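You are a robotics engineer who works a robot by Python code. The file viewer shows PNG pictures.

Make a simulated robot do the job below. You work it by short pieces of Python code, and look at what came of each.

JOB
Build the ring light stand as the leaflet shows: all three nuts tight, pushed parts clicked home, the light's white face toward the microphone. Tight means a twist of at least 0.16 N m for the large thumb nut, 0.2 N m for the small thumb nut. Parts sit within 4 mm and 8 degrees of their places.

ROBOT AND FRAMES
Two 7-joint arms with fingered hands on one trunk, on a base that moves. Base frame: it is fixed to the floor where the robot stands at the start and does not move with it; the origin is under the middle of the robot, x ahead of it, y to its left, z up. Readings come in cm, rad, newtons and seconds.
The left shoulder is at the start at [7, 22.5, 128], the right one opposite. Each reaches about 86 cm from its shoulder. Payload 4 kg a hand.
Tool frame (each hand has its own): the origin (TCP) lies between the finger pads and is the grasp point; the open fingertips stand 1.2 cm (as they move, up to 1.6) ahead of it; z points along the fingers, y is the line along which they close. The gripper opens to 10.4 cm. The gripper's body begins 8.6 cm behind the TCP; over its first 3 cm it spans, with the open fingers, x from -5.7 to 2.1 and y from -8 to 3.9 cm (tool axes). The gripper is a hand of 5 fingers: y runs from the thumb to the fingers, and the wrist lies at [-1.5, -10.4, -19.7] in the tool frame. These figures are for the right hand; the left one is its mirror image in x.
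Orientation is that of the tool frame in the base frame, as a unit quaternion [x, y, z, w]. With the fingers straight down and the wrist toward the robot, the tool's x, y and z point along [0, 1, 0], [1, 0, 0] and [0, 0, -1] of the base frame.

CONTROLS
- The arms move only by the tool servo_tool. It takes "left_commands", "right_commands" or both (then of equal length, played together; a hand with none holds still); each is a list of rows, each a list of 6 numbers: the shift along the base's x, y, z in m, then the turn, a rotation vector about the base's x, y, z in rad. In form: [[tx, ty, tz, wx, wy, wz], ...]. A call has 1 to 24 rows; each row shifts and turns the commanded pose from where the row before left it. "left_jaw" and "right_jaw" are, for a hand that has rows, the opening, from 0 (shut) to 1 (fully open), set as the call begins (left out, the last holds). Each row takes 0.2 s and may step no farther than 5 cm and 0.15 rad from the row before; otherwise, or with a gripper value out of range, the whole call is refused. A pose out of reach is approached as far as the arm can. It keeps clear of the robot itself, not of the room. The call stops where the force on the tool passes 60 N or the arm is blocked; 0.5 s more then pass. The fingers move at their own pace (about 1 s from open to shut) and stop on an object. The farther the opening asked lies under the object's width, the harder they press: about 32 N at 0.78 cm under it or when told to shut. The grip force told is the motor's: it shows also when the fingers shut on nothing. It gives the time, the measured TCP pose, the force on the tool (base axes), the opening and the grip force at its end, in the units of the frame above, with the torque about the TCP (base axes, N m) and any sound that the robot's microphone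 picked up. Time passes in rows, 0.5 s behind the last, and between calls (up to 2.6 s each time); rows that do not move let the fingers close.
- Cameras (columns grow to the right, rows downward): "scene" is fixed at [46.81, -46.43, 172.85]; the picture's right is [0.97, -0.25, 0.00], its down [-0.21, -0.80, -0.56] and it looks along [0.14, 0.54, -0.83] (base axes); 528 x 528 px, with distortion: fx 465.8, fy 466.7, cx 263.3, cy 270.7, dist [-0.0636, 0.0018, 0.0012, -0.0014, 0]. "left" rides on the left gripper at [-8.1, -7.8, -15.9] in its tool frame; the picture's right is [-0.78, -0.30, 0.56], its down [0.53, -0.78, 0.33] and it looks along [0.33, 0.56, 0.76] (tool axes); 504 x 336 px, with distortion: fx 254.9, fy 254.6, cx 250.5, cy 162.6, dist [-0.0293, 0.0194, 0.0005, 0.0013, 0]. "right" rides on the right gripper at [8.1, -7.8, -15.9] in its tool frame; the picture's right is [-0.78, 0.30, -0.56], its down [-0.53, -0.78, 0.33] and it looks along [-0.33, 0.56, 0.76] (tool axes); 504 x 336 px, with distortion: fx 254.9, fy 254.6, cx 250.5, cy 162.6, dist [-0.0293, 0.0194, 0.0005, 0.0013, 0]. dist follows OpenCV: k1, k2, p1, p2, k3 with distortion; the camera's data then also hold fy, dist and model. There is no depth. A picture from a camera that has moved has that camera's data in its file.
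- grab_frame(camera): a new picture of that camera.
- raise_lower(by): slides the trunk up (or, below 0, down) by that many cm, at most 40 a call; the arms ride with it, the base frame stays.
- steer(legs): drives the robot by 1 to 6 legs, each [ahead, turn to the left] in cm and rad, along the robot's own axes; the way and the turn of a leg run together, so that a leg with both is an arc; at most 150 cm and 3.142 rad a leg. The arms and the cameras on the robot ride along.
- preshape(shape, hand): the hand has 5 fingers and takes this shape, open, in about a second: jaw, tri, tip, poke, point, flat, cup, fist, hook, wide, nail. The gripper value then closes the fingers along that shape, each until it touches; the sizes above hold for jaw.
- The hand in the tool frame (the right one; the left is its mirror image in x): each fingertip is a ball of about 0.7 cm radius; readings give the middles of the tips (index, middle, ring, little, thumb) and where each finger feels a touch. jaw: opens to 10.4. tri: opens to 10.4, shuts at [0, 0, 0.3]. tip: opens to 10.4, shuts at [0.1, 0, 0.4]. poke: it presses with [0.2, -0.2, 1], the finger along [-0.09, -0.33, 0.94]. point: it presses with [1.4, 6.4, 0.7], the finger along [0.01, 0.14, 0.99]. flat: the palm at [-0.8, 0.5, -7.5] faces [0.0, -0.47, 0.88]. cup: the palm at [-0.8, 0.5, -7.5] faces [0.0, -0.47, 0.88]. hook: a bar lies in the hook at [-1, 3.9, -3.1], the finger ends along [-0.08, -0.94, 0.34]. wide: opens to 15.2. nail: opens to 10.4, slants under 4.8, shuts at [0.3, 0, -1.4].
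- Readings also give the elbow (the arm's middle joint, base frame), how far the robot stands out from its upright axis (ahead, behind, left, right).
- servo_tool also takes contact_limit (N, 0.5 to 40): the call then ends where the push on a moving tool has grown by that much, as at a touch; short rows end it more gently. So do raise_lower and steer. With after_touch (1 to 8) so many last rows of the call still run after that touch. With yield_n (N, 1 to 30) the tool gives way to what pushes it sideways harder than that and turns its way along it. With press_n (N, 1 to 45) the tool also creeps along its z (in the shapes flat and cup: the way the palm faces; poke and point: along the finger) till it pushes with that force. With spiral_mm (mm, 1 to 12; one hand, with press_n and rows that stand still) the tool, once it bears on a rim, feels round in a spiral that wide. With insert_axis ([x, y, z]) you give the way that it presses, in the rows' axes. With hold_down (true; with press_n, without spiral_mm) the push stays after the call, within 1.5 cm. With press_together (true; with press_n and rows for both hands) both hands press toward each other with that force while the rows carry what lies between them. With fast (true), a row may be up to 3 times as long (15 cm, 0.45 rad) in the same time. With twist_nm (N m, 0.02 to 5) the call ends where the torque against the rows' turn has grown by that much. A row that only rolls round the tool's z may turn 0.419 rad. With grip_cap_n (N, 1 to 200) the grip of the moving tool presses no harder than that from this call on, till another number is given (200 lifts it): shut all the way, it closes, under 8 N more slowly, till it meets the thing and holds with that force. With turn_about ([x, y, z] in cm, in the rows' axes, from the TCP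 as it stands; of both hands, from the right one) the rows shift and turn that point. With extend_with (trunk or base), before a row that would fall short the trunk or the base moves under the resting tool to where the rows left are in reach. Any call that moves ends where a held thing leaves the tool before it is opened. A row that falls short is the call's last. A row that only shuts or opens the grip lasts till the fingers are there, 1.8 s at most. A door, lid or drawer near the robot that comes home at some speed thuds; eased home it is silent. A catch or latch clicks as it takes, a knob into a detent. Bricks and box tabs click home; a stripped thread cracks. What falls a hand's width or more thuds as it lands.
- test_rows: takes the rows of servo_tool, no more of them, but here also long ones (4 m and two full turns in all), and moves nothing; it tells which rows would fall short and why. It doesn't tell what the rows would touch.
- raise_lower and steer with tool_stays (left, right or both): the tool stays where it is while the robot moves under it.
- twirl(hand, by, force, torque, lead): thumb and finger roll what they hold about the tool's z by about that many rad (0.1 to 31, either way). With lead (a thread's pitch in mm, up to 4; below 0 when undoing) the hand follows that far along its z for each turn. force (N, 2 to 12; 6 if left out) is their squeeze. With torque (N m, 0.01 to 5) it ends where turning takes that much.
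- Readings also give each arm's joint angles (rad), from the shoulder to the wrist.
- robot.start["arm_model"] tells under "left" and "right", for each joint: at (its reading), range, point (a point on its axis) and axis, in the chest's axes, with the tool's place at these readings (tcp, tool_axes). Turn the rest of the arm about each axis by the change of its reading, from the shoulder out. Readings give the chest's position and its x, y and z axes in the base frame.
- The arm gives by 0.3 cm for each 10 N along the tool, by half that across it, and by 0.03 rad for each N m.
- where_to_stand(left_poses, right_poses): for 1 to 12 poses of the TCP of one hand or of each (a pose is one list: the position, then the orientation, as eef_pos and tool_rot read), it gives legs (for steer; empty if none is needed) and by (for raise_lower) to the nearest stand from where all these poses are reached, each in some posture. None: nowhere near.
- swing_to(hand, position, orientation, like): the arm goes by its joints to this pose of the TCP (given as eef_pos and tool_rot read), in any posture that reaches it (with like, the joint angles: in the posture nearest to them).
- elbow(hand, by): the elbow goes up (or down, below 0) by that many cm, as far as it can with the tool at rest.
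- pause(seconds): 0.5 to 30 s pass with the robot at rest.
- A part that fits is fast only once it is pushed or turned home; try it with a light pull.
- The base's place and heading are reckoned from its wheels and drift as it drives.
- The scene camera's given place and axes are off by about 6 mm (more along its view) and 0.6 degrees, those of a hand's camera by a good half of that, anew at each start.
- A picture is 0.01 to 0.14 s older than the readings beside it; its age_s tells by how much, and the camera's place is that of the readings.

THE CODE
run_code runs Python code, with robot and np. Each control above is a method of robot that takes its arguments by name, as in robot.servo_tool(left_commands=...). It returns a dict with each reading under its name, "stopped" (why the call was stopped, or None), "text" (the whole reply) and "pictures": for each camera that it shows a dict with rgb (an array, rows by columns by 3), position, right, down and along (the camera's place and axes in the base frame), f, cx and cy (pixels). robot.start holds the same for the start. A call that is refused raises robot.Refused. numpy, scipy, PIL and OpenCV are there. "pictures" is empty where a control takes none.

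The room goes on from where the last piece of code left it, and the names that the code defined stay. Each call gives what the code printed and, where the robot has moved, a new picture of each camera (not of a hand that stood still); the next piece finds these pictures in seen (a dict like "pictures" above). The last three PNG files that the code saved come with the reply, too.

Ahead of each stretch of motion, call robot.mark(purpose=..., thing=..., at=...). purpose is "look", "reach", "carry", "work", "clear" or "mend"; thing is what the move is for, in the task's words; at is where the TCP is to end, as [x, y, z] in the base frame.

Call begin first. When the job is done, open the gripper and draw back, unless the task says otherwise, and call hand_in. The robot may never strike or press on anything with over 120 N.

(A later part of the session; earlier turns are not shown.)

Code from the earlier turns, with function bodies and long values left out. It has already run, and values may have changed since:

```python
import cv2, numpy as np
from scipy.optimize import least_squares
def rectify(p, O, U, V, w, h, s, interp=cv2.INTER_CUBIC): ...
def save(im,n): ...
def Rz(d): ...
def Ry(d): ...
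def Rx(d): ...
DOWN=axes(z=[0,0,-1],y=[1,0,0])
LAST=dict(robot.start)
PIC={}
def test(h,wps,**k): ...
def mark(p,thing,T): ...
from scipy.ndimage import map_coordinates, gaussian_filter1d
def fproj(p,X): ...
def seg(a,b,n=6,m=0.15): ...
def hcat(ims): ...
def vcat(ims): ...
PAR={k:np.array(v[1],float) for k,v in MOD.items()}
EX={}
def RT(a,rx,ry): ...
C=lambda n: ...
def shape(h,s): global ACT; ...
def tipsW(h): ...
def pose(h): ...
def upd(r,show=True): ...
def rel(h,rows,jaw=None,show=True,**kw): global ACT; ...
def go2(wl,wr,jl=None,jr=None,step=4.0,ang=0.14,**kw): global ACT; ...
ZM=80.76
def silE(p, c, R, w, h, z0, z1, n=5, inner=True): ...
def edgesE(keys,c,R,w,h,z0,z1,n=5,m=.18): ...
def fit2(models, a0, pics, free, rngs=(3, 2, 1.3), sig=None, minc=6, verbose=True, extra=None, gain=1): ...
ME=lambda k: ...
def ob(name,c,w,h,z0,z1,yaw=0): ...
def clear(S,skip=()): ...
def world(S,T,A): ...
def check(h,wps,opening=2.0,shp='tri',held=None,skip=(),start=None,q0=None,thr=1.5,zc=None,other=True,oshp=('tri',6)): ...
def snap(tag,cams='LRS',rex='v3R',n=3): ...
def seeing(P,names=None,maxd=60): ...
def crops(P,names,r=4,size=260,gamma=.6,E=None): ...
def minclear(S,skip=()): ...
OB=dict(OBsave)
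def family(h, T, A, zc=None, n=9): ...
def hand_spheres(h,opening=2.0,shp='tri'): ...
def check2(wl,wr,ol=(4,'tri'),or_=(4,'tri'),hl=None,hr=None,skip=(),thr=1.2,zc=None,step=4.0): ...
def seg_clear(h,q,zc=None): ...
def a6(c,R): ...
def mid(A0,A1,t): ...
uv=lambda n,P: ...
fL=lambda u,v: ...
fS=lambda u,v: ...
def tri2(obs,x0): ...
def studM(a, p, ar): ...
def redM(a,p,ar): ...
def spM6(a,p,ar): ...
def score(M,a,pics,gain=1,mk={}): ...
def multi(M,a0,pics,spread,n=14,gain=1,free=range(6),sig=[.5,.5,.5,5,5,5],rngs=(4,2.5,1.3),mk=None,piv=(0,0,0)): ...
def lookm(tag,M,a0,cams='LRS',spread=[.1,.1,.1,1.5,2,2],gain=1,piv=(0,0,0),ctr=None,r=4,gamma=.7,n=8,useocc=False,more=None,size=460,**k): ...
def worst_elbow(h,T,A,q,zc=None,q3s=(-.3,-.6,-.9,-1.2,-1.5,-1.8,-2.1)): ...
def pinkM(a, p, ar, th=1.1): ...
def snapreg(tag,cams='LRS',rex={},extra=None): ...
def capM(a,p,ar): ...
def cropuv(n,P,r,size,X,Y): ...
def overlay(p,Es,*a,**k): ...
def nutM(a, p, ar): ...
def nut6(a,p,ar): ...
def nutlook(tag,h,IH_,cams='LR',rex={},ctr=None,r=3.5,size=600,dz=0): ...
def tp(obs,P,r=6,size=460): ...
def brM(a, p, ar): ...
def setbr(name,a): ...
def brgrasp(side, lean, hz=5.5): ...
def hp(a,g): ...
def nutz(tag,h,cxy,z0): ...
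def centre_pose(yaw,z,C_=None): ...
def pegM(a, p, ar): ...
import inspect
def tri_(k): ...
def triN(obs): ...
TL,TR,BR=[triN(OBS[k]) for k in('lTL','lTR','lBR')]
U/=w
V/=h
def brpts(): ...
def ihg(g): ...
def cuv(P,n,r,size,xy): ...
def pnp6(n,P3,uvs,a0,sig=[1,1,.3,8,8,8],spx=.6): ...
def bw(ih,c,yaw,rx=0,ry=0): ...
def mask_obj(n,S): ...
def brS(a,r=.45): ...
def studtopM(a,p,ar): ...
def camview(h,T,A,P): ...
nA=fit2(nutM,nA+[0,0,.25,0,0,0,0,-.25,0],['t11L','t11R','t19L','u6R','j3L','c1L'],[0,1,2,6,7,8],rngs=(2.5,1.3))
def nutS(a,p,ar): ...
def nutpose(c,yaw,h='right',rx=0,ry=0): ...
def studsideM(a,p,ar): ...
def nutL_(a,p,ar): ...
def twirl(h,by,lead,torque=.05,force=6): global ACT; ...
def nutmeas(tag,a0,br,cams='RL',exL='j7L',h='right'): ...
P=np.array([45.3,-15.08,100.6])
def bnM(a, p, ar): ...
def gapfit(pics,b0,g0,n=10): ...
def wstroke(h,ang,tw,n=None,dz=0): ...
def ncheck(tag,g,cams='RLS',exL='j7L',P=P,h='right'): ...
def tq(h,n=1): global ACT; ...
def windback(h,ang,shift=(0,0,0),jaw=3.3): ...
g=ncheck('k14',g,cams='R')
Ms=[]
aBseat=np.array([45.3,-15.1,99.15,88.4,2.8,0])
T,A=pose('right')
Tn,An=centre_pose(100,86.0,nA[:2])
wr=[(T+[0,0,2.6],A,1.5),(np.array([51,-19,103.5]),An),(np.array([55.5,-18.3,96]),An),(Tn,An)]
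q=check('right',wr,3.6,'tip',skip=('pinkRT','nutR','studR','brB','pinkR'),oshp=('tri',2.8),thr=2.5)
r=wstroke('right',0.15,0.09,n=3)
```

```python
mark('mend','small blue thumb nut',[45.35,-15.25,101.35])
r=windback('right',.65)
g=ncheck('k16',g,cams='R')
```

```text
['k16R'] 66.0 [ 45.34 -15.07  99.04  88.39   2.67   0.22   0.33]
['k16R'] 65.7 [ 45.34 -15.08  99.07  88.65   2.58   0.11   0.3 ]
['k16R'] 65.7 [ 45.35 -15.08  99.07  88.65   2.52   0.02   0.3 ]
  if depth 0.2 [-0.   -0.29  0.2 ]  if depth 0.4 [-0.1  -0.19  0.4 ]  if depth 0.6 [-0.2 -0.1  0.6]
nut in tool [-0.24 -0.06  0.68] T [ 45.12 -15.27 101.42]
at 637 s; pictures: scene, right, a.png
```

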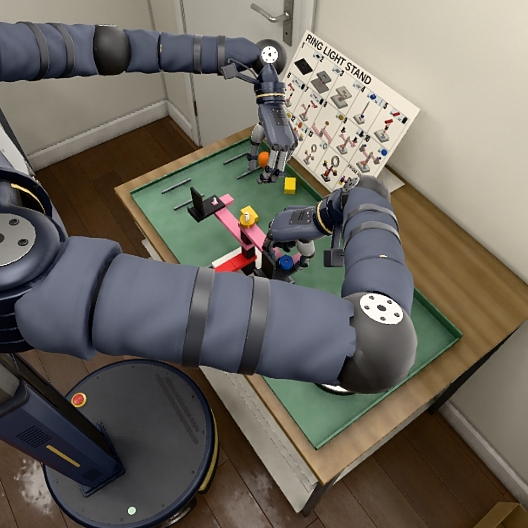

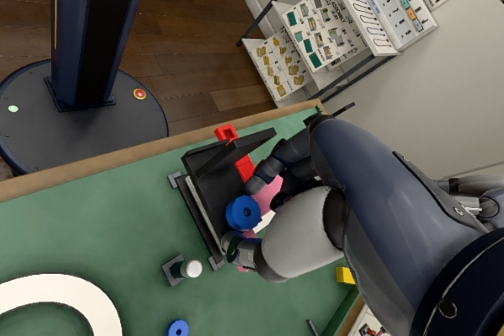

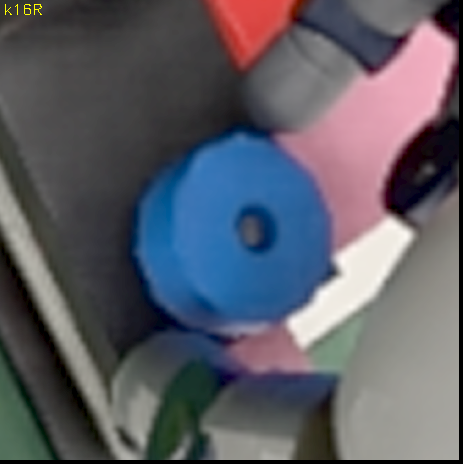

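```python
mark('work','small blue thumb nut',[45.33,-15.26,101.35])
r=rel('right',[[.2,0,-.07]],show=False)
r=rel('right',[[0,0,0]]*3,jaw=0.0,grip_cap_n=20)
r=wstroke('right',0.6,0.28,n=12)
print(r.get('heard'))
```

```text
t 639.1 stopped: None | chest z 137.45
  right [ 45.3  -15.35 101.38] y [-0.59  0.81  0.03] z [-0.01  0.03 -1.  ] F [-5.79 -4.81  3.8 ] M [-0.02  0.01  0.06] w 2.06 g 19.6 
    q [ 1.37  0.75 -1.79  1.54  2.15 -1.16 -1.66]
  > left_mean force: [0.21, 0.15, -0.18]
  > right_mean force: [-0.13, -0.68, 0.38]
  > right_touch: [[0.02, 1.09, 0.27], -, -, -, [-0.24, -1.02, 0.23]]
  > right joints allow a turn about the tool's z of: [0.873, -1.92]
t 641.8 stopped: stopped in row 11 (right hand): the held thing left the tool; the commanded pose is now the measured one | chest z 137.52
  right [ 44.85 -15.13 101.62] y [-0.19  0.98  0.04] z [-0.02  0.04 -1.  ] F [-4.66 -1.71  2.  ] M [0.04 0.01 0.04] w 1.24 g 19.9 
    q [ 1.38  0.88 -1.82  1.72  2.08 -0.85 -1.25]
  > right joints allow a turn about the tool's z of: [0.524, -2.443]
  > stopped in row 11 (right hand): the held thing left the tool; the commanded pose is now the measured one
yaw 126.2 -> 101.0
None
at 642 s; pictures: scene, right
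```

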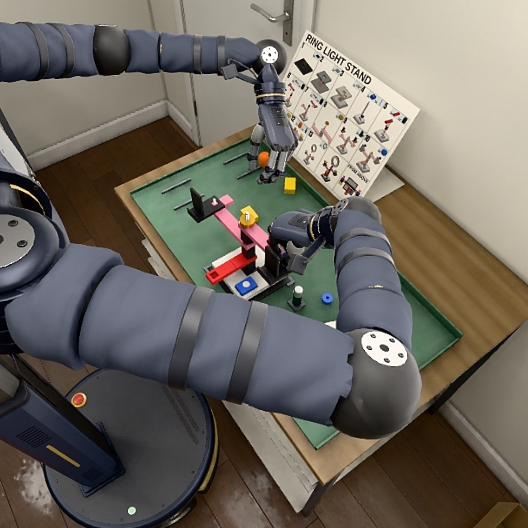

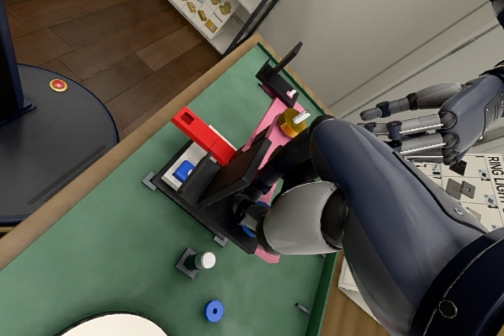

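```python
mark('mend','small blue thumb nut',[45.33,-15.26,101.35])
r=rel('right',[[0,0,0]],jaw=3.6/10.4)
g=ncheck('k17',g,cams='RLS')
print(LAST['right_fingertips'])
```

```text
t 643.5 stopped: None | chest z 137.55
  right [ 44.84 -15.12 101.62] y [-0.19  0.98  0.04] z [-0.02  0.04 -1.  ] F [ 0.5  -0.08  0.5 ] M [ 0.01  0.02 -0.04] w 3.79 g 0.1 
    q [ 1.38  0.88 -1.82  1.72  2.08 -0.85 -1.25]
  > left_mean force: [0.15, -0.13, -0.06]
  > right_mean force: [-0.92, -0.45, 0.18]
  > right joints allow a turn about the tool's z of: [0.524, -2.443]
['k17R'] 81.0 [ 45.41 -15.15  99.51  90.25   3.5    0.61   0.1 ]
['k17R'] 81.0 [ 45.41 -15.15  99.51  90.27   3.48   0.59   0.1 ]
['k17R'] 81.0 [ 45.41 -15.15  99.51  90.16   3.58   0.63   0.11]
  if depth 0.2 [-0.34 -0.44  0.2 ]  if depth 0.4 [-0.44 -0.35  0.4 ]  if depth 0.6 [-0.55 -0.26  0.6 ]
nut in tool [-0.56 -0.25  0.62] T [ 44.84 -15.12 101.62]
[[-0.01, 2.65, 0.37], [-0.86, -0.37, -4.77], [-2.49, -0.66, -5.56], [-3.69, -0.82, -6.18], [0.01, -2.57, 0.34]]
at 643 s; pictures: scene, right, a.png
```

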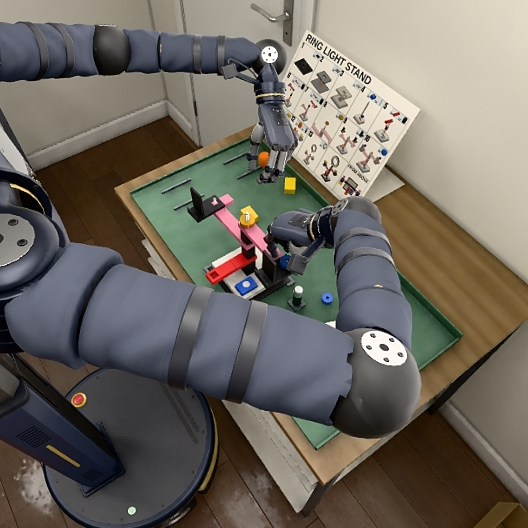

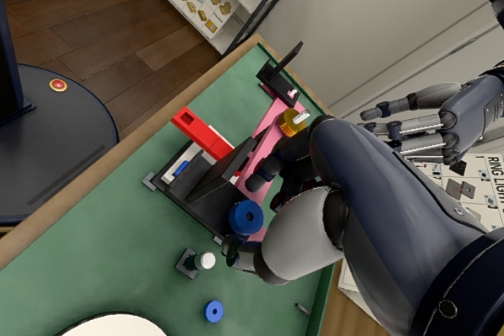

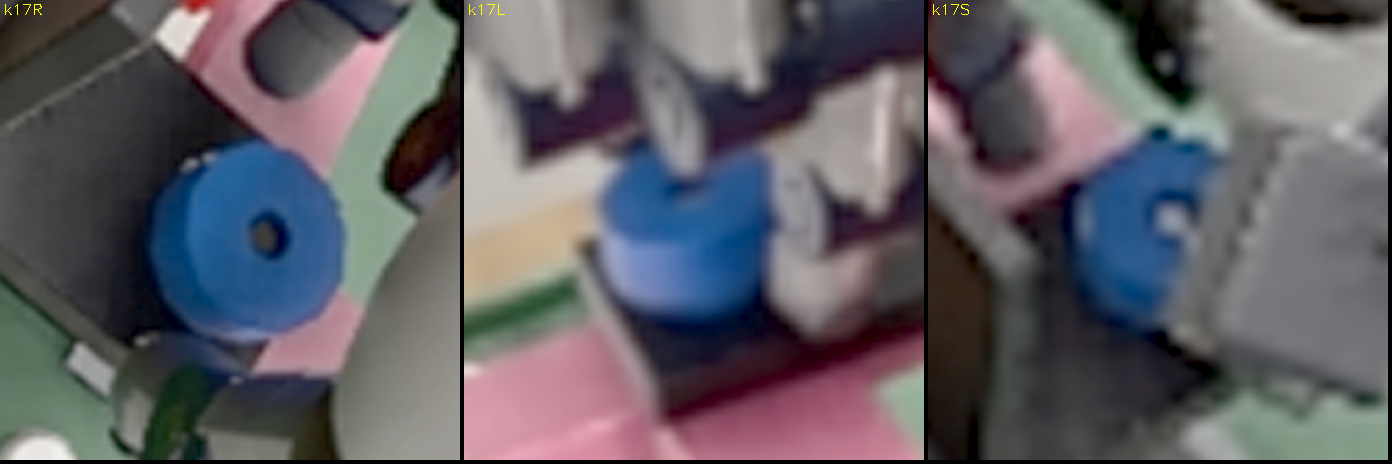

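```python
T,A=pose('right')
r=rel('right',[[.58/3,-.12/3,-.27/3,*(-A[:,2]*.3/3)]]*3,turn_about=A@[0,-.1,0],jaw=3.2/10.4,show=False)
g=ncheck('k18',g,cams='RL')
```

```text
['k18R'] 77.2 [ 45.22 -15.2   99.41  90.71   3.6    0.65   0.11]
['k18R'] 77.1 [ 45.22 -15.2   99.4   90.66   3.61   0.68   0.12]
['k18R'] 74.2 [ 45.2  -15.18  99.35  90.58   4.12   1.31   0.16]
  if depth 0.2 [ 0.36 -0.1   0.2 ]  if depth 0.4 [ 0.27 -0.    0.4 ]  if depth 0.6 [0.17 0.09 0.6 ]
nut in tool [0.24 0.03 0.47] T [ 45.47 -15.23 101.34]
at 644 s; pictures: scene, right, a.png
```

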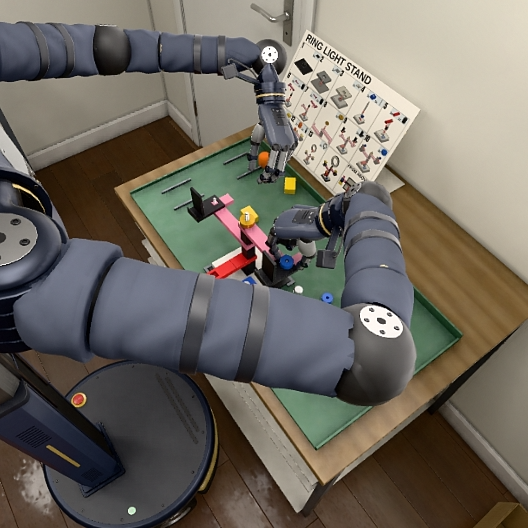

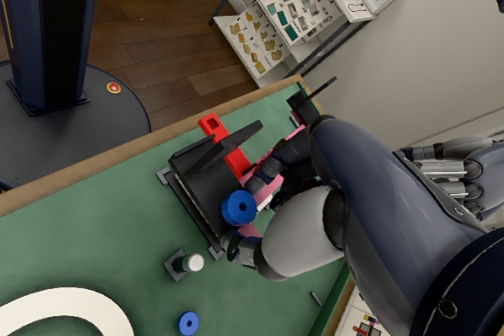

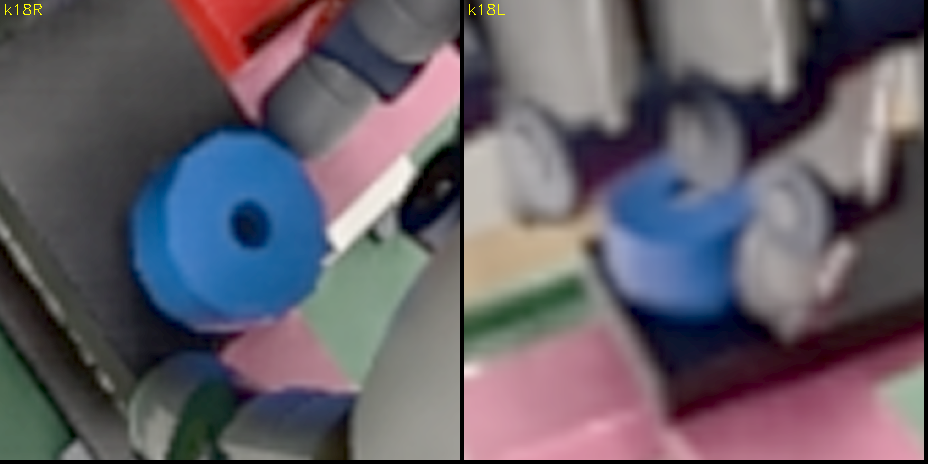

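```python
mark('work','small blue thumb nut',[45.33,-15.3,101.3])
r=rel('right',[[-.13,-.07,-.04]],show=False)
r=rel('right',[[0,0,0]]*3,jaw=0.0,grip_cap_n=14)
F=np.array(r['right_wrist_force']);tch=r['right_touch']
if np.linalg.norm(F)<3.2 and abs(tch[0][0])<.35 and abs(tch[4][0])<.35:
    r=wstroke('right',0.5,0.24,n=10)
    print(r.get('heard'))
```

```text
t 646.7 stopped: None | chest z 137.51
  right [ 45.64 -15.12 101.18] y [-0.47  0.88  0.04] z [-0.02  0.04 -1.  ] F [ 0.49  0.46 -0.4 ] M [ 0.05 -0.04 -0.01] w 1.84 g 13.8 
    q [ 1.34  0.79 -1.76  1.58  2.14 -1.08 -1.53]
  > left_mean force: [-0.12, -0.13, 0.0]
  > right_mean force: [-0.13, 0.32, -0.12]
  > right_touch: [[0.12, 1.36, 0.36], -, -, -, [0.0, -1.13, 0.26]]
  > right joints allow a turn about the tool's z of: [0.873, -2.094]
t 649.9 stopped: None | chest z 137.14
  right [ 45.82 -15.36 101.44] y [0.02 1.   0.04] z [-0.01  0.04 -1.  ] F [2.59 0.98 1.4 ] M [ 0.05 -0.01  0.04] w 1.61 g 13.9 
    q [ 1.41  0.92 -1.87  1.76  2.02 -0.71 -1.05]
  > right_touch: [[0.24, 1.17, 0.52], -, -, -, [0.45, -0.85, 0.31]]
  > right joints allow a turn about the tool's z of: [0.349, -2.618]
yaw 117.8 -> 89.0
None
at 650 s; pictures: scene, right
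```

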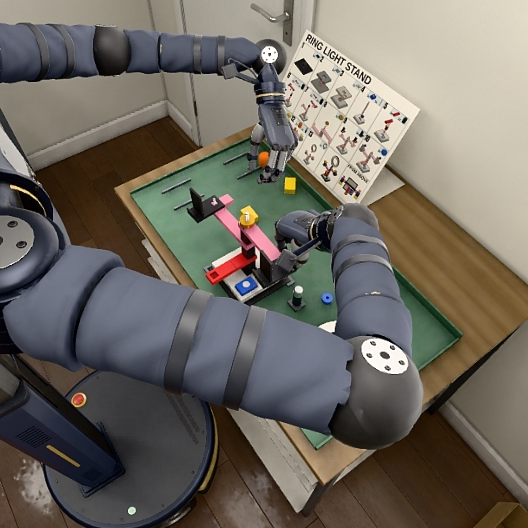

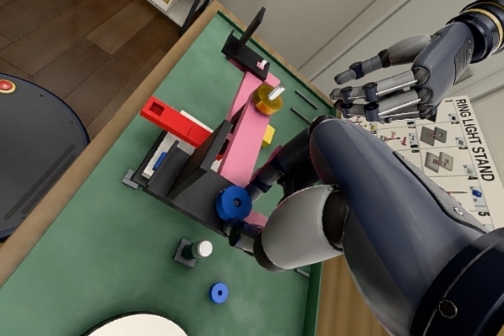

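```python
snap('k19','R',rex=None,n=4);EX['k19R']=np.zeros(6)
def nutphase(n,c0,show=None):
    p=C(n);a=multi(nutS,np.r_[c0,0,3,0],[n],[.1,.1,0,0,0,0],n=1,free=[0,1],sig=[1,1]) if False else fit2(nutS,np.r_[c0,0,3,0],[n],[0,1],rngs=(4,2.5,1.3),verbose=False)
    R=RT(0,3,0);ctr=a[:3]+R@[0,0,1.0];im=PIC[n].get('f32',PIC[n]['rgb']).astype(float);ch=im[...,2]-.5*(im[...,0]+im[...,1])+.3*im[...,2]
    th=np.radians(np.arange(0,360,2));rr=np.linspace(1.0,1.5,41)
    X=ctr+(rr[None,:,None]*np.stack([np.cos(th),np.sin(th),0*th],1)[:,None,:])@R.T
    uv=fproj(p,X.reshape(-1,3));V=map_coordinates(ch,[uv[:,1],uv[:,0]],order=3).reshape(len(th),-1)
    gV=-np.gradient(gaussian_filter1d(V,2,axis=1),axis=1);gV=np.clip(gV,0,None)**3;wt=gV.sum(1);re=(gV*rr).sum(1)/(wt+1e-9)
    ok=wt>.25*np.percentile(wt,80)
    Bm=np.c_[np.ones(len(th)),np.cos(th),np.sin(th),np.cos(2*th),np.sin(2*th),np.cos(3*th),np.sin(3*th),np.cos(12*th),np.sin(12*th)]
    s=least_squares(lambda x:(Bm[ok]@x-re[ok]),np.r_[1.25,np.zeros(8)],loss='soft_l1',f_scale=.015).x
    print(n,'phase %.1f'%(np.degrees(np.arctan2(s[8],s[7]))/12%30),'amp %.3f'%np.hypot(s[7],s[8]),ok.sum())
    return rectify(p,ctr+R@[-1.8,1.8,0],R@[1,0,0],R@[0,-1,0],3.6,3.6,62)
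ims=[nutphase(n,[45.3,-15.15,100.3]) for n in['k7R','k8R','k9R','k10R','k11R','k12R','k13R','k14R','k15R','k16R','k17R','k18R','k19R']]
ims=[(255*(i/255.)**.6).astype(np.uint8) for i in ims]
save(vcat([hcat(ims[:6]),hcat(ims[6:12]),hcat(ims[12:])]),'a.png')
```

```text
k7R phase 20.1 amp 0.014 68
k8R phase 2.6 amp 0.005 78
k9R phase 24.4 amp 0.023 94
k10R phase 25.5 amp 0.015 87
k11R phase 14.3 amp 0.011 88
k12R phase 13.0 amp 0.010 125
k13R phase 26.8 amp 0.013 84
k14R phase 28.6 amp 0.009 123
k15R phase 13.8 amp 0.005 90
k16R phase 11.5 amp 0.010 119
k17R phase 12.5 amp 0.012 136
k18R phase 11.8 amp 0.014 135
k19R phase 11.2 amp 0.011 91
at 650 s; pictures: a.png
```

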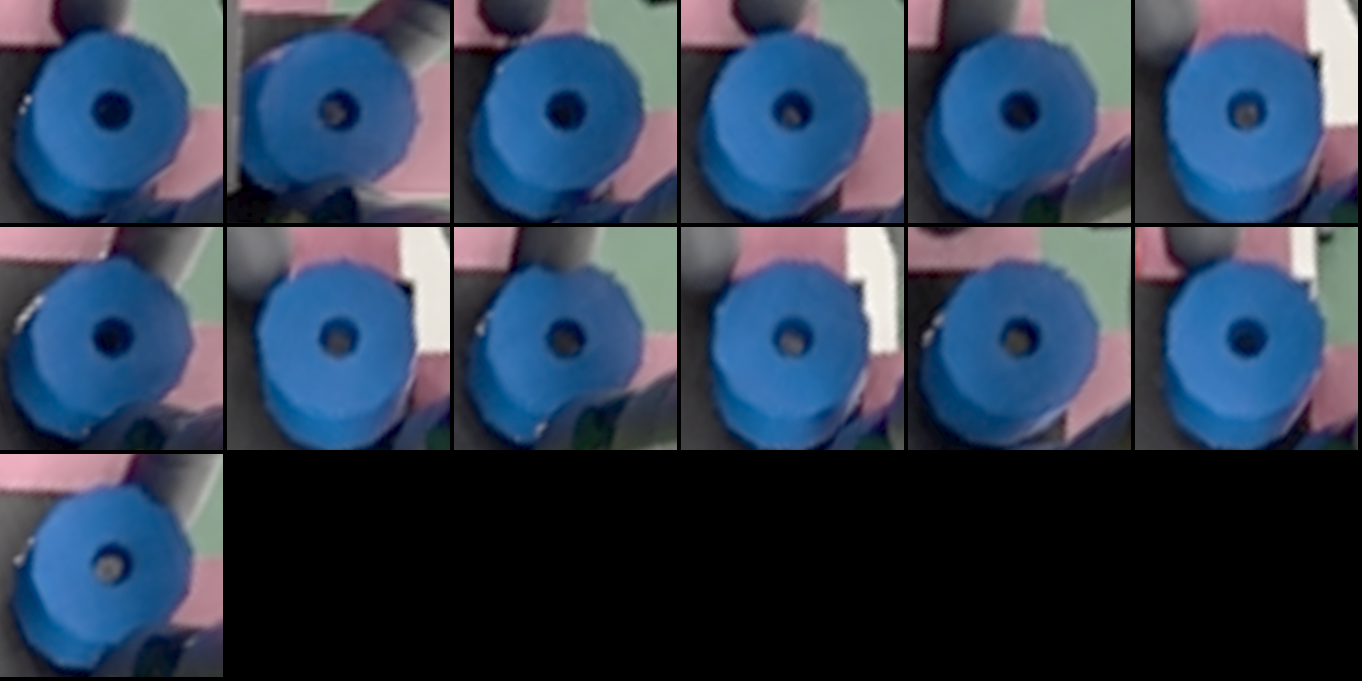

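```python
def best_views(P,maxd=40,n=12,names=None):
    s=[x for x in seeing(P,names,maxd=maxd) if x[0][-1]!='S'];out=[];seen_=[]
    for nm,d,uv_ in sorted(s,key=lambda x:x[1]):
        pos=C(nm)['position']
        if all(np.linalg.norm(pos-q)>2.5 for q in seen_):seen_.append(pos);out.append(nm)
    return out[:n]
v=best_views([54.73,12.33,81.6],36,15);print(v)
save(crops([54.73,12.33,81.6],v,r=3.6,size=275,gamma=1.2),'a.png')
P11=TL+U*4.4+V*25.0
v2=best_views(P11,60,10);print(v2)
ims=[]
for n in v2:
    im=rectify(C(n),TL+U*0.5+V*20.3,U,V,17,9.5,26).copy();cv2.putText(im,n,(3,14),0,.5,(255,0,0),1);ims.append(im)
save(vcat([hcat(ims[i:i+3]) for i in range(0,len(ims),3)]),'b.png')
```

```text
['z3R', 'z7R', 'u1L', 'i1L', 't8L', 'h1L', 't5L', 'x3L', 'w6L', 'z1R', 'b2R', 'z1L']
['z2L', 'z1L', 'z9L']
at 650 s; pictures: a.png, b.png
```

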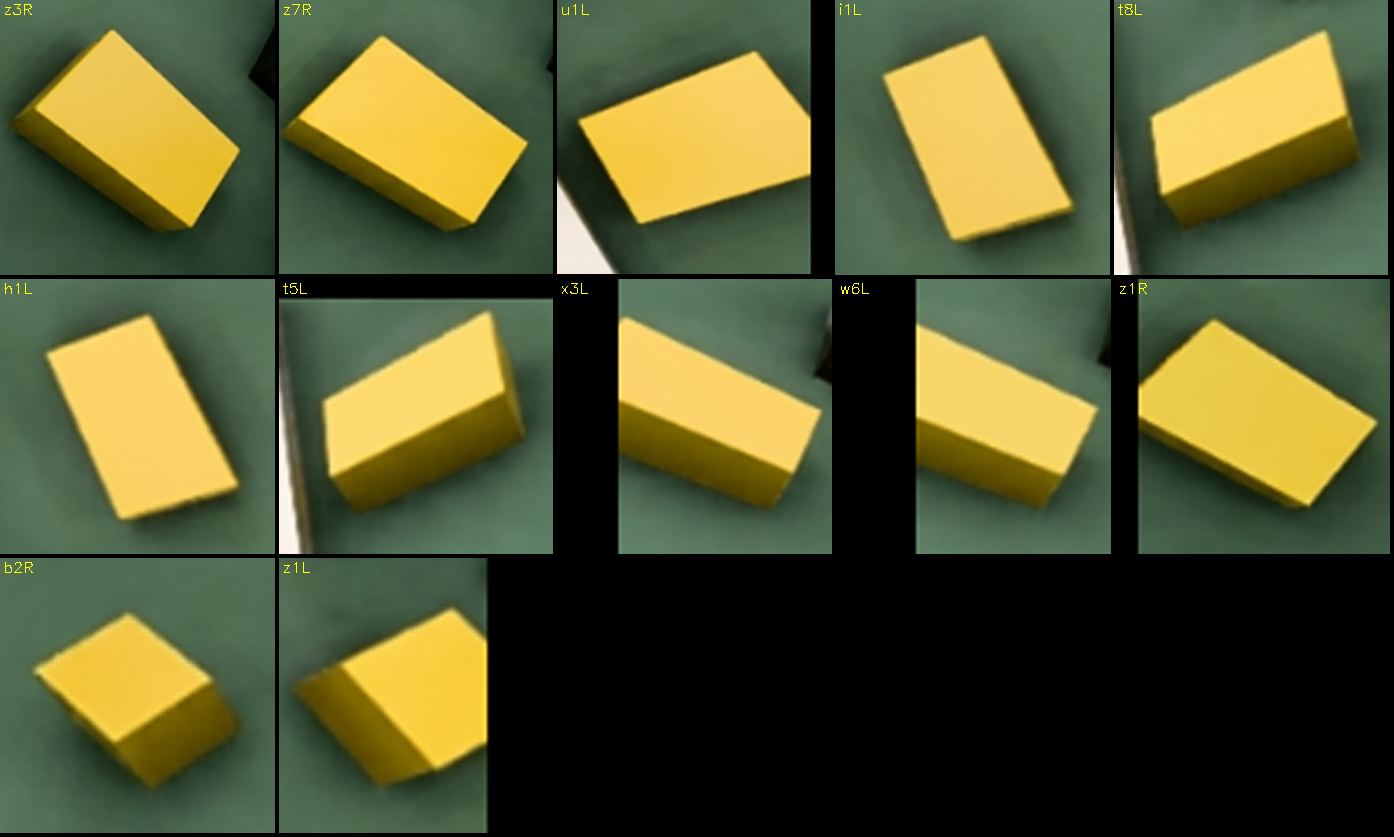

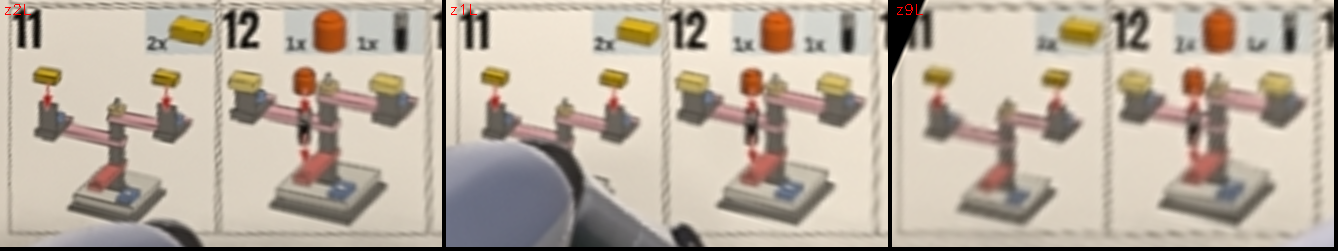

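```python
print(OB['backwall'],OB['yel1'],OB['yel2'])
v=best_views([69.54,14.98,81.6],45,8);print(v)
wallE=seg([72.3,5,84],[72.3,25,84],20) if len(inspect.signature(seg).parameters)>2 else None
wallB=seg([72.3,5,ZM],[72.3,25,ZM],20)
save(crops([70.5,14.98,82],v,r=6,size=340,gamma=.8,E=lambda p:[ME('yel1'),wallE,wallB]),'a.png')
```

```text
(array([72.5, -2. , 82.4]), array([ 0.3, 40. ,  1.6]), array([[1., 0., 0.],
       [0., 1., 0.],
       [0., 0., 1.]])) (array([69.5 , 15.  , 81.65]), array([1.45, 2.25, 0.85]), array([[ 0.78,  0.63,  0.  ],
       [-0.63,  0.78, -0.  ],
       [-0.  ,  0.  ,  1.  ]])) (array([54.7 , 12.3 , 81.65]), array([1.45, 2.25, 0.85]), array([[1., 0., 0.],
       [0., 1., 0.],
       [0., 0., 1.]]))
['u1L', 'i1L', 'h1L', 'z2L', 'z1R', 'z1L', 'z4L', 'w10L']
at 650 s; pictures: a.png
```

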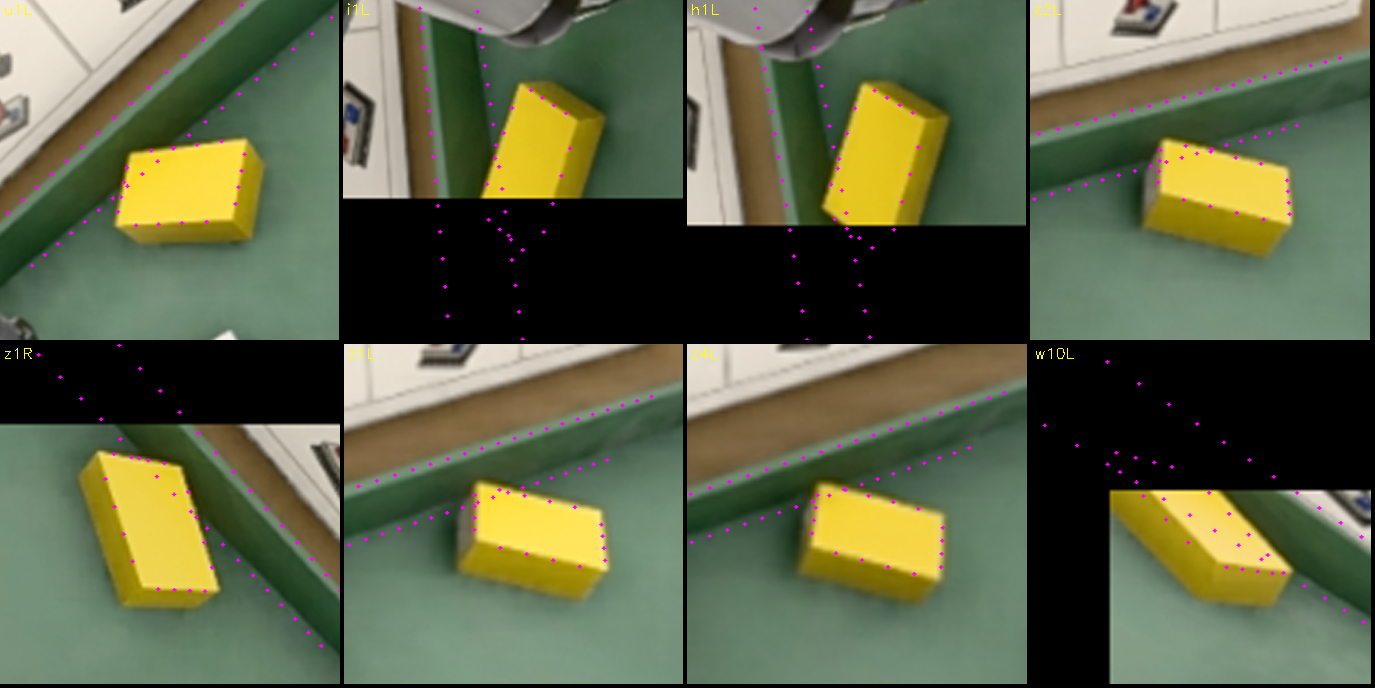

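```python
def wallM(a,p,ar):
    f=lambda y:a[0]+a[2]*(y-15)
    return np.vstack([seg([f(5),5,ZM],[f(11),11,ZM],8),seg([f(21),21,ZM],[f(26),26,ZM],8),seg([f(5),5,a[1]],[f(25),25,a[1]],20)])
wa=fit2(wallM,[72.6,83.7,0],['u1L','z2L','z1L','z4L','j4L','j5L','z1R'],[0,1,2],rngs=(4,2.5,1.5),sig=[1,1,.02],minc=3)
save(crops([70.5,14.98,82],['u1L','z2L','z1R','j4L'],r=9,size=340,gamma=.8,E=lambda p:[wallM(wa,p,wa)]),'a.png')
print(PAR['yel1'],PAR['yel2'])
```

```text
fit [72.58 83.23 -0.01] n [31, 33, 36, 36, 36, 36, 20] med [0.27, 0.13, 0.29, 0.12, 0.22, 0.1, 0.17]
[ 69.54  14.98  82.41 -38.96   2.85   4.45] [54.73 12.33 82.42 -2.16  2.82  4.43]
at 650 s; pictures: a.png
```

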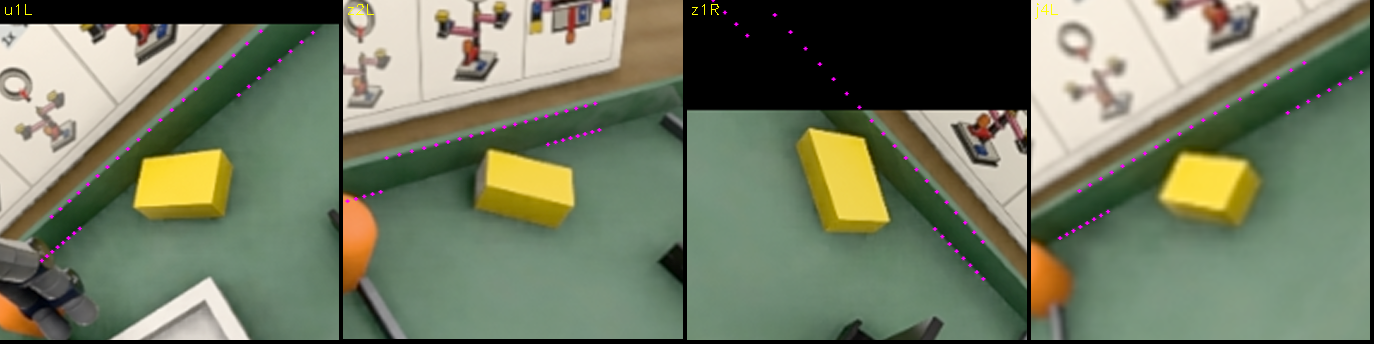

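```python
ob('backwall',[72.9,-2],.64,80,ZM,83.3,.6)
OB['backwall']=(np.array([72.9,15,82.03]),np.array([.32,45,1.27]),Rz(.5))
y1=np.array([69.54,14.98,ZM,-38.96]);y2=np.array([54.73,12.33,ZM,-2.16])
def clipgrasp(yaw,lean,pitch,s,hz=.95):
    # tool pose in the clip's frame (origin: middle of the underside; long side y)
    A=Rz(yaw)@Ry(pitch)@Rx(lean)@DOWN;c=np.array([0,s,hz]) if yaw%180==0 else np.array([s,0,hz]);return c-A@[0,-.1,.35],A
res=[]
for yaw,op in((0,4.0),(180,4.0),(90,5.5),(-90,5.5)):
  for pitch in(-20,-10,0,10,20):
    for lean in(-15,0,15):
      for s in((0,-.4,-.8) if yaw%180==0 else (0,-.3)):
        T,A=hp(np.r_[y1,0,0],clipgrasp(yaw,lean,pitch,s));S=world(hand_spheres('left',op,'tri'),T,A);c=clear(S,('yel1','mat'));k=min(c,key=lambda k:c[k][0])
        res.append((round(c[k][0],2),k,yaw,pitch,lean,s))
res.sort(reverse=True)
for yaw in(0,180,90,-90):print([r_ for r_ in res if r_[2]==yaw][:6])
print([r_ for r_ in res if r_[2]==0 and r_[3]==0 and r_[4]==0],[r_ for r_ in res if r_[2]==0 and r_[3]==-10 and r_[4]==0])
```

```text
[(0.34, 'backwall', 0, -20, 15, -0.8), (0.12, 'backwall', 0, -20, 0, -0.8), (0.08, 'backwall', 0, -20, 15, -0.4), (0.02, 'backwall', 0, -10, 15, -0.8), (-0.11, 'backwall', 0, -20, 0, -0.4), (-0.12, 'backwall', 0, -20, -15, -0.8)]
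[(0.93, 'backwall', 180, 20, -15, -0.8), (0.87, 'backwall', 180, 20, 0, -0.8), (0.77, 'backwall', 180, 10, -15, -0.8), (0.75, 'backwall', 180, 20, 15, -0.8), (0.68, 'backwall', 180, 20, -15, -0.4), (0.62, 'backwall', 180, 20, 0, -0.4)]
[(-0.1, 'backwall', 90, -20, -15, -0.3), (-0.2, 'backwall', 90, -20, 0, -0.3), (-0.22, 'backwall', 90, -10, -15, -0.3), (-0.33, 'backwall', 90, -20, -15, 0), (-0.35, 'backwall', 90, -20, 15, -0.3), (-0.39, 'backwall', 90, 0, -15, -0.3)]
[(0.54, 'backwall', -90, 20, 15, -0.3), (0.53, 'backwall', -90, 20, 0, -0.3), (0.44, 'backwall', -90, 10, 15, -0.3), (0.4, 'backwall', -90, 20, -15, -0.3), (0.33, 'backwall', -90, 0, 15, -0.3), (0.32, 'backwall', -90, 10, 0, -0.3)]
[(-0.57, 'backwall', 0, 0, 0, -0.8), (-0.82, 'backwall', 0, 0, 0, -0.4), (-1.06, 'backwall', 0, 0, 0, 0)] [(-0.28, 'backwall', 0, -10, 0, -0.8), (-0.45, 'backwall', 0, -10, 0, -0.4), (-0.67, 'backwall', 0, -10, 0, 0)]
at 650 s; pictures: none, as the robot has not moved
```

```python
res=[]
for shp in('tri','tip'):
  for pitch in(-10,-15,-20,-25,-30):
    for lean in(0,10,20,30):
      for s in(-.6,-.9,-1.1):
        T,A=hp(np.r_[y1,0,0],clipgrasp(0,lean,pitch,s));H=hand_spheres('left',3.7,shp);S=world(H,T,A);c=clear(S,('yel1',))
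        res.append((round(c['backwall'][0],2),shp,pitch,lean,s,H[c['backwall'][1],:3].round(1).tolist(),round(c['mat'][0],2)))
for shp in('tri','tip'):
    for pitch in(-10,-15,-20,-25,-30):
        print([r_ for r_ in sorted(res,reverse=True) if r_[1]==shp and r_[2]==pitch and r_[4]==-.9][:3])
```

```text
[(0.39, 'tri', -10, 30, -0.9, [0.9, 3.1, -0.5], -0.22), (0.25, 'tri', -10, 20, -0.9, [0.9, 3.1, -0.5], -0.22), (0.06, 'tri', -10, 10, -0.9, [0.9, 3.4, -0.9], -0.22)]
[(0.56, 'tri', -15, 30, -0.9, [0.9, 2.7, -0.1], -0.43), (0.4, 'tri', -15, 20, -0.9, [0.9, 3.1, -0.5], -0.43), (0.24, 'tri', -15, 10, -0.9, [0.9, 3.1, -0.5], -0.43)]
[(0.68, 'tri', -20, 30, -0.9, [0.9, 2.7, -0.1], -0.64), (0.56, 'tri', -20, 20, -0.9, [0.9, 2.7, -0.1], -0.63), (0.43, 'tri', -20, 10, -0.9, [0.9, 3.1, -0.5], -0.63)]
[(0.79, 'tri', -25, 30, -0.9, [0.9, 2.4, 0.4], -0.84), (0.69, 'tri', -25, 20, -0.9, [0.9, 2.7, -0.1], -0.83), (0.56, 'tri', -25, 10, -0.9, [0.9, 2.7, -0.1], -0.83)]
[(0.89, 'tri', -30, 30, -0.9, [0.9, 2.4, 0.4], -1.03), (0.79, 'tri', -30, 20, -0.9, [0.9, 2.4, 0.4], -1.02), (0.71, 'tri', -30, 10, -0.9, [0.9, 2.4, 0.4], -1.02)]
[(0.98, 'tip', -10, 30, -0.9, [-0.1, 3.1, -0.9], -0.22), (0.88, 'tip', -10, 20, -0.9, [-0.1, 3.1, -0.9], -0.22), (0.76, 'tip', -10, 10, -0.9, [-0.1, 3.1, -0.9], -0.22)]
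[(1.07, 'tip', -15, 30, -0.9, [-0.1, 2.4, 0.4], -0.43), (1.03, 'tip', -15, 20, -0.9, [-0.1, 2.9, -0.5], -0.43), (0.94, 'tip', -15, 10, -0.9, [-0.1, 3.1, -0.9], -0.43)]
[(1.13, 'tip', -20, 20, -0.9, [-0.1, 2.4, 0.4], -0.63), (1.12, 'tip', -20, 30, -0.9, [-0.1, 2.4, 0.4], -0.64), (1.07, 'tip', -20, 10, -0.9, [-0.1, 2.9, -0.5], -0.63)]
[(1.19, 'tip', -25, 20, -0.9, [-0.1, 2.4, 0.4], -0.83), (1.19, 'tip', -25, 10, -0.9, [-0.1, 2.6, -0.1], -0.83), (1.18, 'tip', -25, 30, -0.9, [-0.1, 2.4, 0.4], -0.84)]
[(1.28, 'tip', -30, 10, -0.9, [-0.1, 2.4, 0.4], -1.02), (1.27, 'tip', -30, 20, -0.9, [-0.1, 2.4, 0.4], -1.02), (1.27, 'tip', -30, 0, -0.9, [-0.1, 2.6, -0.1], -1.02)]
at 650 s; pictures: none, as the robot has not moved
```

```python
gY1=clipgrasp(0,10,-5,-.6,1.05);PY1=hp(np.r_[y1,0,0],gY1);print(PY1[0],minclear(world(hand_spheres('left',3.7,'tip'),*PY1),('yel1','mat')),clear(world(hand_spheres('left',3.7,'tip'),*PY1))['mat'])
T,A=pose('right');Tn,An=centre_pose(100,85.0,nA[:2])
wr=[(T+[0,0,2.8],A,1.5),(np.array([51,-19,103.5]),An),(np.array([55.5,-18.3,96]),An),(Tn,An)]
TL_,AL_=pose('left')
wl=[(np.array([63,12,97.]),mid(AL_,PY1[1],.7)),(PY1[0]+[-.3,0,3.6],PY1[1])]
q=check2(wl,wr,(3.9,'tip'),(3.6,'tip'),skip=('pinkRT','nutR','studR','brB','pinkR'),thr=2.0)
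check('left',[PY1],3.7,'tip',start=wl[-1],q0=q['left'],skip=('yel1',),thr=2,other=False)
test('left',wl+[PY1]);
```

```text
[69.18 14.42 82.16] (0.5, 'backwall') (0.0955214433777698, 19)
n 10 between (np.float64(16.0), 0)
  left err 0.00 q [ 0.88  0.34 -1.25  0.79  1.08 -0.42 -0.29] elbow [ 32.  31. 117.]
  right err 0.00 q [ 1.06  0.44 -1.7   0.73  2.27 -1.02 -1.83] elbow [ 34. -35. 122.]
left n 2 ik err 0.00 q [ 0.86  0.21 -1.17  0.53  1.32 -0.35 -0.66] margin 0.49 j 4 other arm 99.0 elbow [ 32.47  27.35 116.34]
    mat 0.1 at 1 [0.0, -2.6, 0.3]
    backwall 0.5 at 1 [-0.1, 3.1, -0.9]
every row is in reach
left fingertips at the last pose, as now bent (base frame): [[78.9, 35.7, 81.9], [79.5, 37.4, 82.2], [76.5, 39.0, 88.1], [76.6, 40.0, 88.9], [75.1, 38.0, 81.7]]
at 650 s; pictures: scene
```

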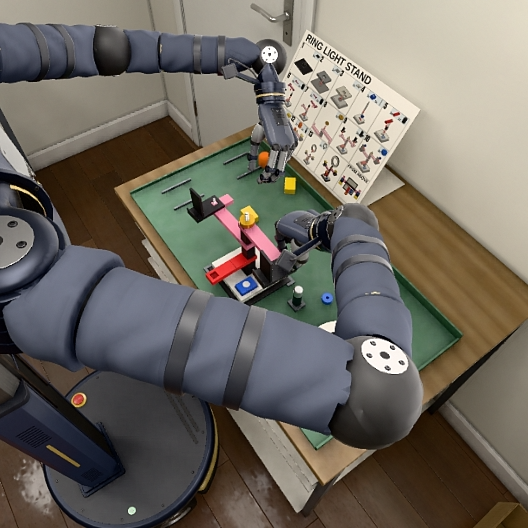

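```python
mark('clear','small blue thumb nut',wr[0][0])
r=rel('right',[[0,0,0]],jaw=3.7/10.4,show=False)
shape('left','tip')
T,A=pose('right');wr[0]=(np.array([45.5,-15.25,T[2]+2.8]),A,1.5)
mark('reach','second small blue thumb nut and yellow clip',Tn)
r=go2(wl,wr,jl=3.9/10.4,jr=3.8/10.4,step=3.5)
snap('m1','LRS',rex=None,n=4);EX['m1R']=np.zeros(6);EX['m1L']=np.zeros(6)
a=multi(nutS,np.r_[nA[:3],0,0,0],['m1R'],[.1,.1,0,0,0,0],n=3,free=[0,1],sig=[1,1])
CD=[2.84,4.44,1.65]
def clipM(a,p,ar):
    R=RT(*a[3:6]);k=silE(p,ar[:3],RT(*ar[3:6]),CD[0],CD[1],0,CD[2],inner=True);return edgesE(k,a[:3],R,CD[0],CD[1],0,CD[2])
c1=multi(clipM,np.r_[y1,0,0],['m1L'],[.1,.1,0,1,0,0],n=4,free=[0,1,3],sig=[1,1,5])
save(hcat([crops(a[:3],['m1R'],r=3,size=500,E=lambda p:[nutS(a,p,a)]),crops(c1[:3],['m1L'],r=5,size=500,gamma=1,E=lambda p:[clipM(c1,p,c1),wallM(wa,p,wa)])]),'a.png')
```

```text
left tip w 9.66 tips [[-0.11, 5.68, 0.31], [0.97, -0.47, -4.39], [2.42, -0.74, -5.54], [3.57, -0.75, -6.17], [-0.04, -5.92, 0.17]]
t 655.2 stopped: None | chest z 137.4
  left [68.9  14.47 85.78] y [ 0.77 -0.63  0.09] z [ 0.18  0.08 -0.98] F [ 0.2   0.25 -0.4 ] M [ 0.01 -0.    0.  ] w 3.67 g 0.0 
    q [ 0.89  0.33 -1.26  0.78  1.13 -0.41 -0.34]
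  right [ 55.52 -17.96  84.97] y [-0.17  0.98  0.  ] z [-0.  0. -1.] F [0.51 0.24 0.  ] M [0.03 0.03 0.  ] w 3.76 g 0.1 
    q [ 1.04  0.43 -1.68  0.72  2.25 -1.03 -1.83]
  > left joints allow a turn about the tool's z of: [0.0, 0.0]
  > right joints allow a turn about the tool's z of: [1.047, -0.349]
40.2 [ 55.9  -18.09  81.08   0.     0.     0.  ]
40.2 [ 55.9  -18.09  81.08   0.     0.     0.  ]
40.2 [ 55.9  -18.09  81.08   0.     0.     0.  ]
34.2 [ 69.5   14.95  80.76 -39.22   0.     0.  ]
34.2 [ 69.5   14.95  80.76 -39.23   0.     0.  ]
34.2 [ 69.5   14.95  80.76 -39.23   0.     0.  ]
34.2 [ 69.5   14.95  80.76 -39.24   0.     0.  ]
at 655 s; pictures: scene, right, left, a.png
```

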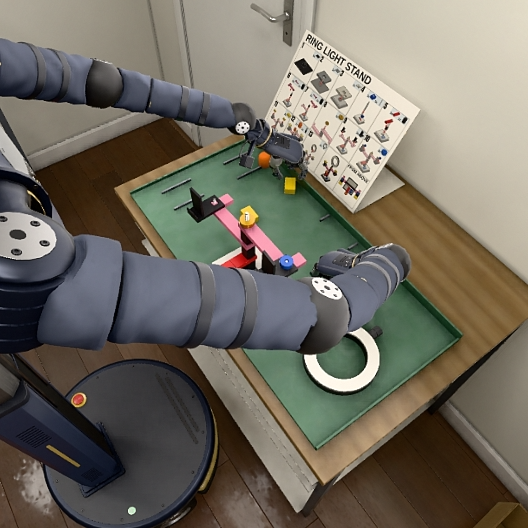

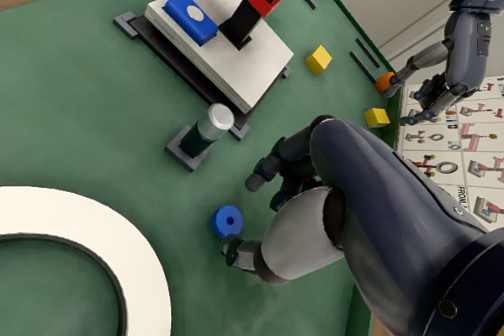

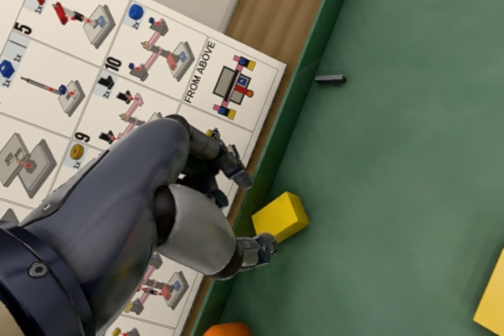

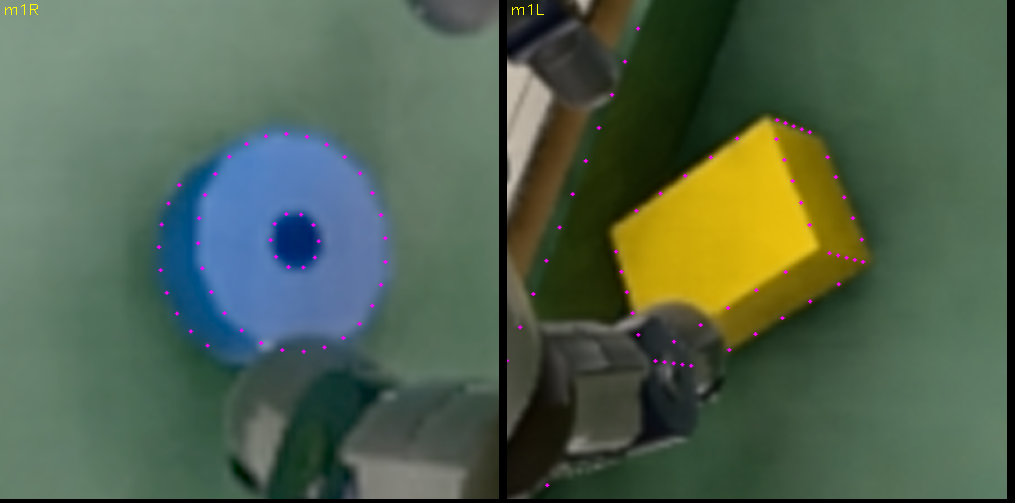

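```python
PY1=hp(c1,gY1);Pn=centre_pose(100,82.12,[55.9,-18.0])
mark('reach','second small blue thumb nut and yellow clip',Pn[0])
r=go2([(PY1[0]+[0,0,1.8],PY1[1]),PY1],[(Pn[0]+[0,0,1.5],Pn[1]),Pn],step=.9,contact_limit=4)
snap('m2','LR',rex=None,n=4);EX['m2R']=np.zeros(6);EX['m2L']=np.zeros(6)
a=multi(nutS,a,['m2R'],[.1,.1,0,0,0,0],n=3,free=[0,1],sig=[1,1])
c1=multi(clipM,c1,['m2L'],[.1,.1,0,1,0,0],n=4,free=[0,1,3],sig=[1,1,5])
T,A=pose('right');print('nut in tool',A.T@(a[:3]+[0,0,.5]-T));print('left off',hp(c1,gY1)[0]-pose('left')[0]);print(tipsW('left'))
save(hcat([crops(a[:3],['m2R'],r=4,size=500,E=lambda p:[nutS(a,p,a)]),crops(c1[:3]+[0,0,1],['m2L'],r=5,size=500,gamma=1,E=lambda p:[clipM(c1,p,c1),wallM(wa,p,wa)])]),'a.png')
```

```text
t 657.1 stopped: None | chest z 137.4
  left [69.12 14.41 82.21] y [ 0.77 -0.63  0.09] z [ 0.18  0.08 -0.98] F [-0.56 -0.97  2.4 ] M [0.03 0.06 0.01] w 3.64 g 0.0 
    q [ 0.86  0.2  -1.19  0.51  1.38 -0.35 -0.71]
  right [ 55.83 -17.85  82.1 ] y [-0.17  0.98  0.  ] z [ 0.  0. -1.] F [ 0.82 -0.08  1.6 ] M [ 0.04 -0.   -0.04] w 3.74 g 0.0 
    q [ 0.98  0.3  -1.63  0.46  2.27 -1.09 -1.96]
  > left_touch: [-, -, -, -, [-0.41, -3.06, 1.23]]
  > right_touch: [[0.36, 2.81, 1.22], -, -, -, [0.39, -3.03, 1.23]]
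  > left joints allow a turn about the tool's z of: [0.0, 0.0]
  > right joints allow a turn about the tool's z of: [1.047, 0.0]
39.8 [ 55.8  -18.12  81.08   0.     0.     0.  ]
39.8 [ 55.8  -18.12  81.08   0.     0.     0.  ]
39.8 [ 55.8  -18.12  81.08   0.     0.     0.  ]
25.4 [ 69.52  15.03  80.76 -38.84   0.     0.  ]
25.4 [ 69.52  15.03  80.76 -38.83   0.     0.  ]
25.4 [ 69.52  15.03  80.76 -38.83   0.     0.  ]
25.4 [ 69.52  15.03  80.76 -38.85   0.     0.  ]
nut in tool [ 0.07 -0.27  0.52]
left off [ 0.03  0.06 -0.05]
[[71.3  12.73 82.04]
 [68.56 15.   86.87]
 [69.15 16.34 88.01]
 [69.64 17.15 88.81]
 [67.13 16.14 81.72]]
at 657 s; pictures: scene, right, left, a.png
```

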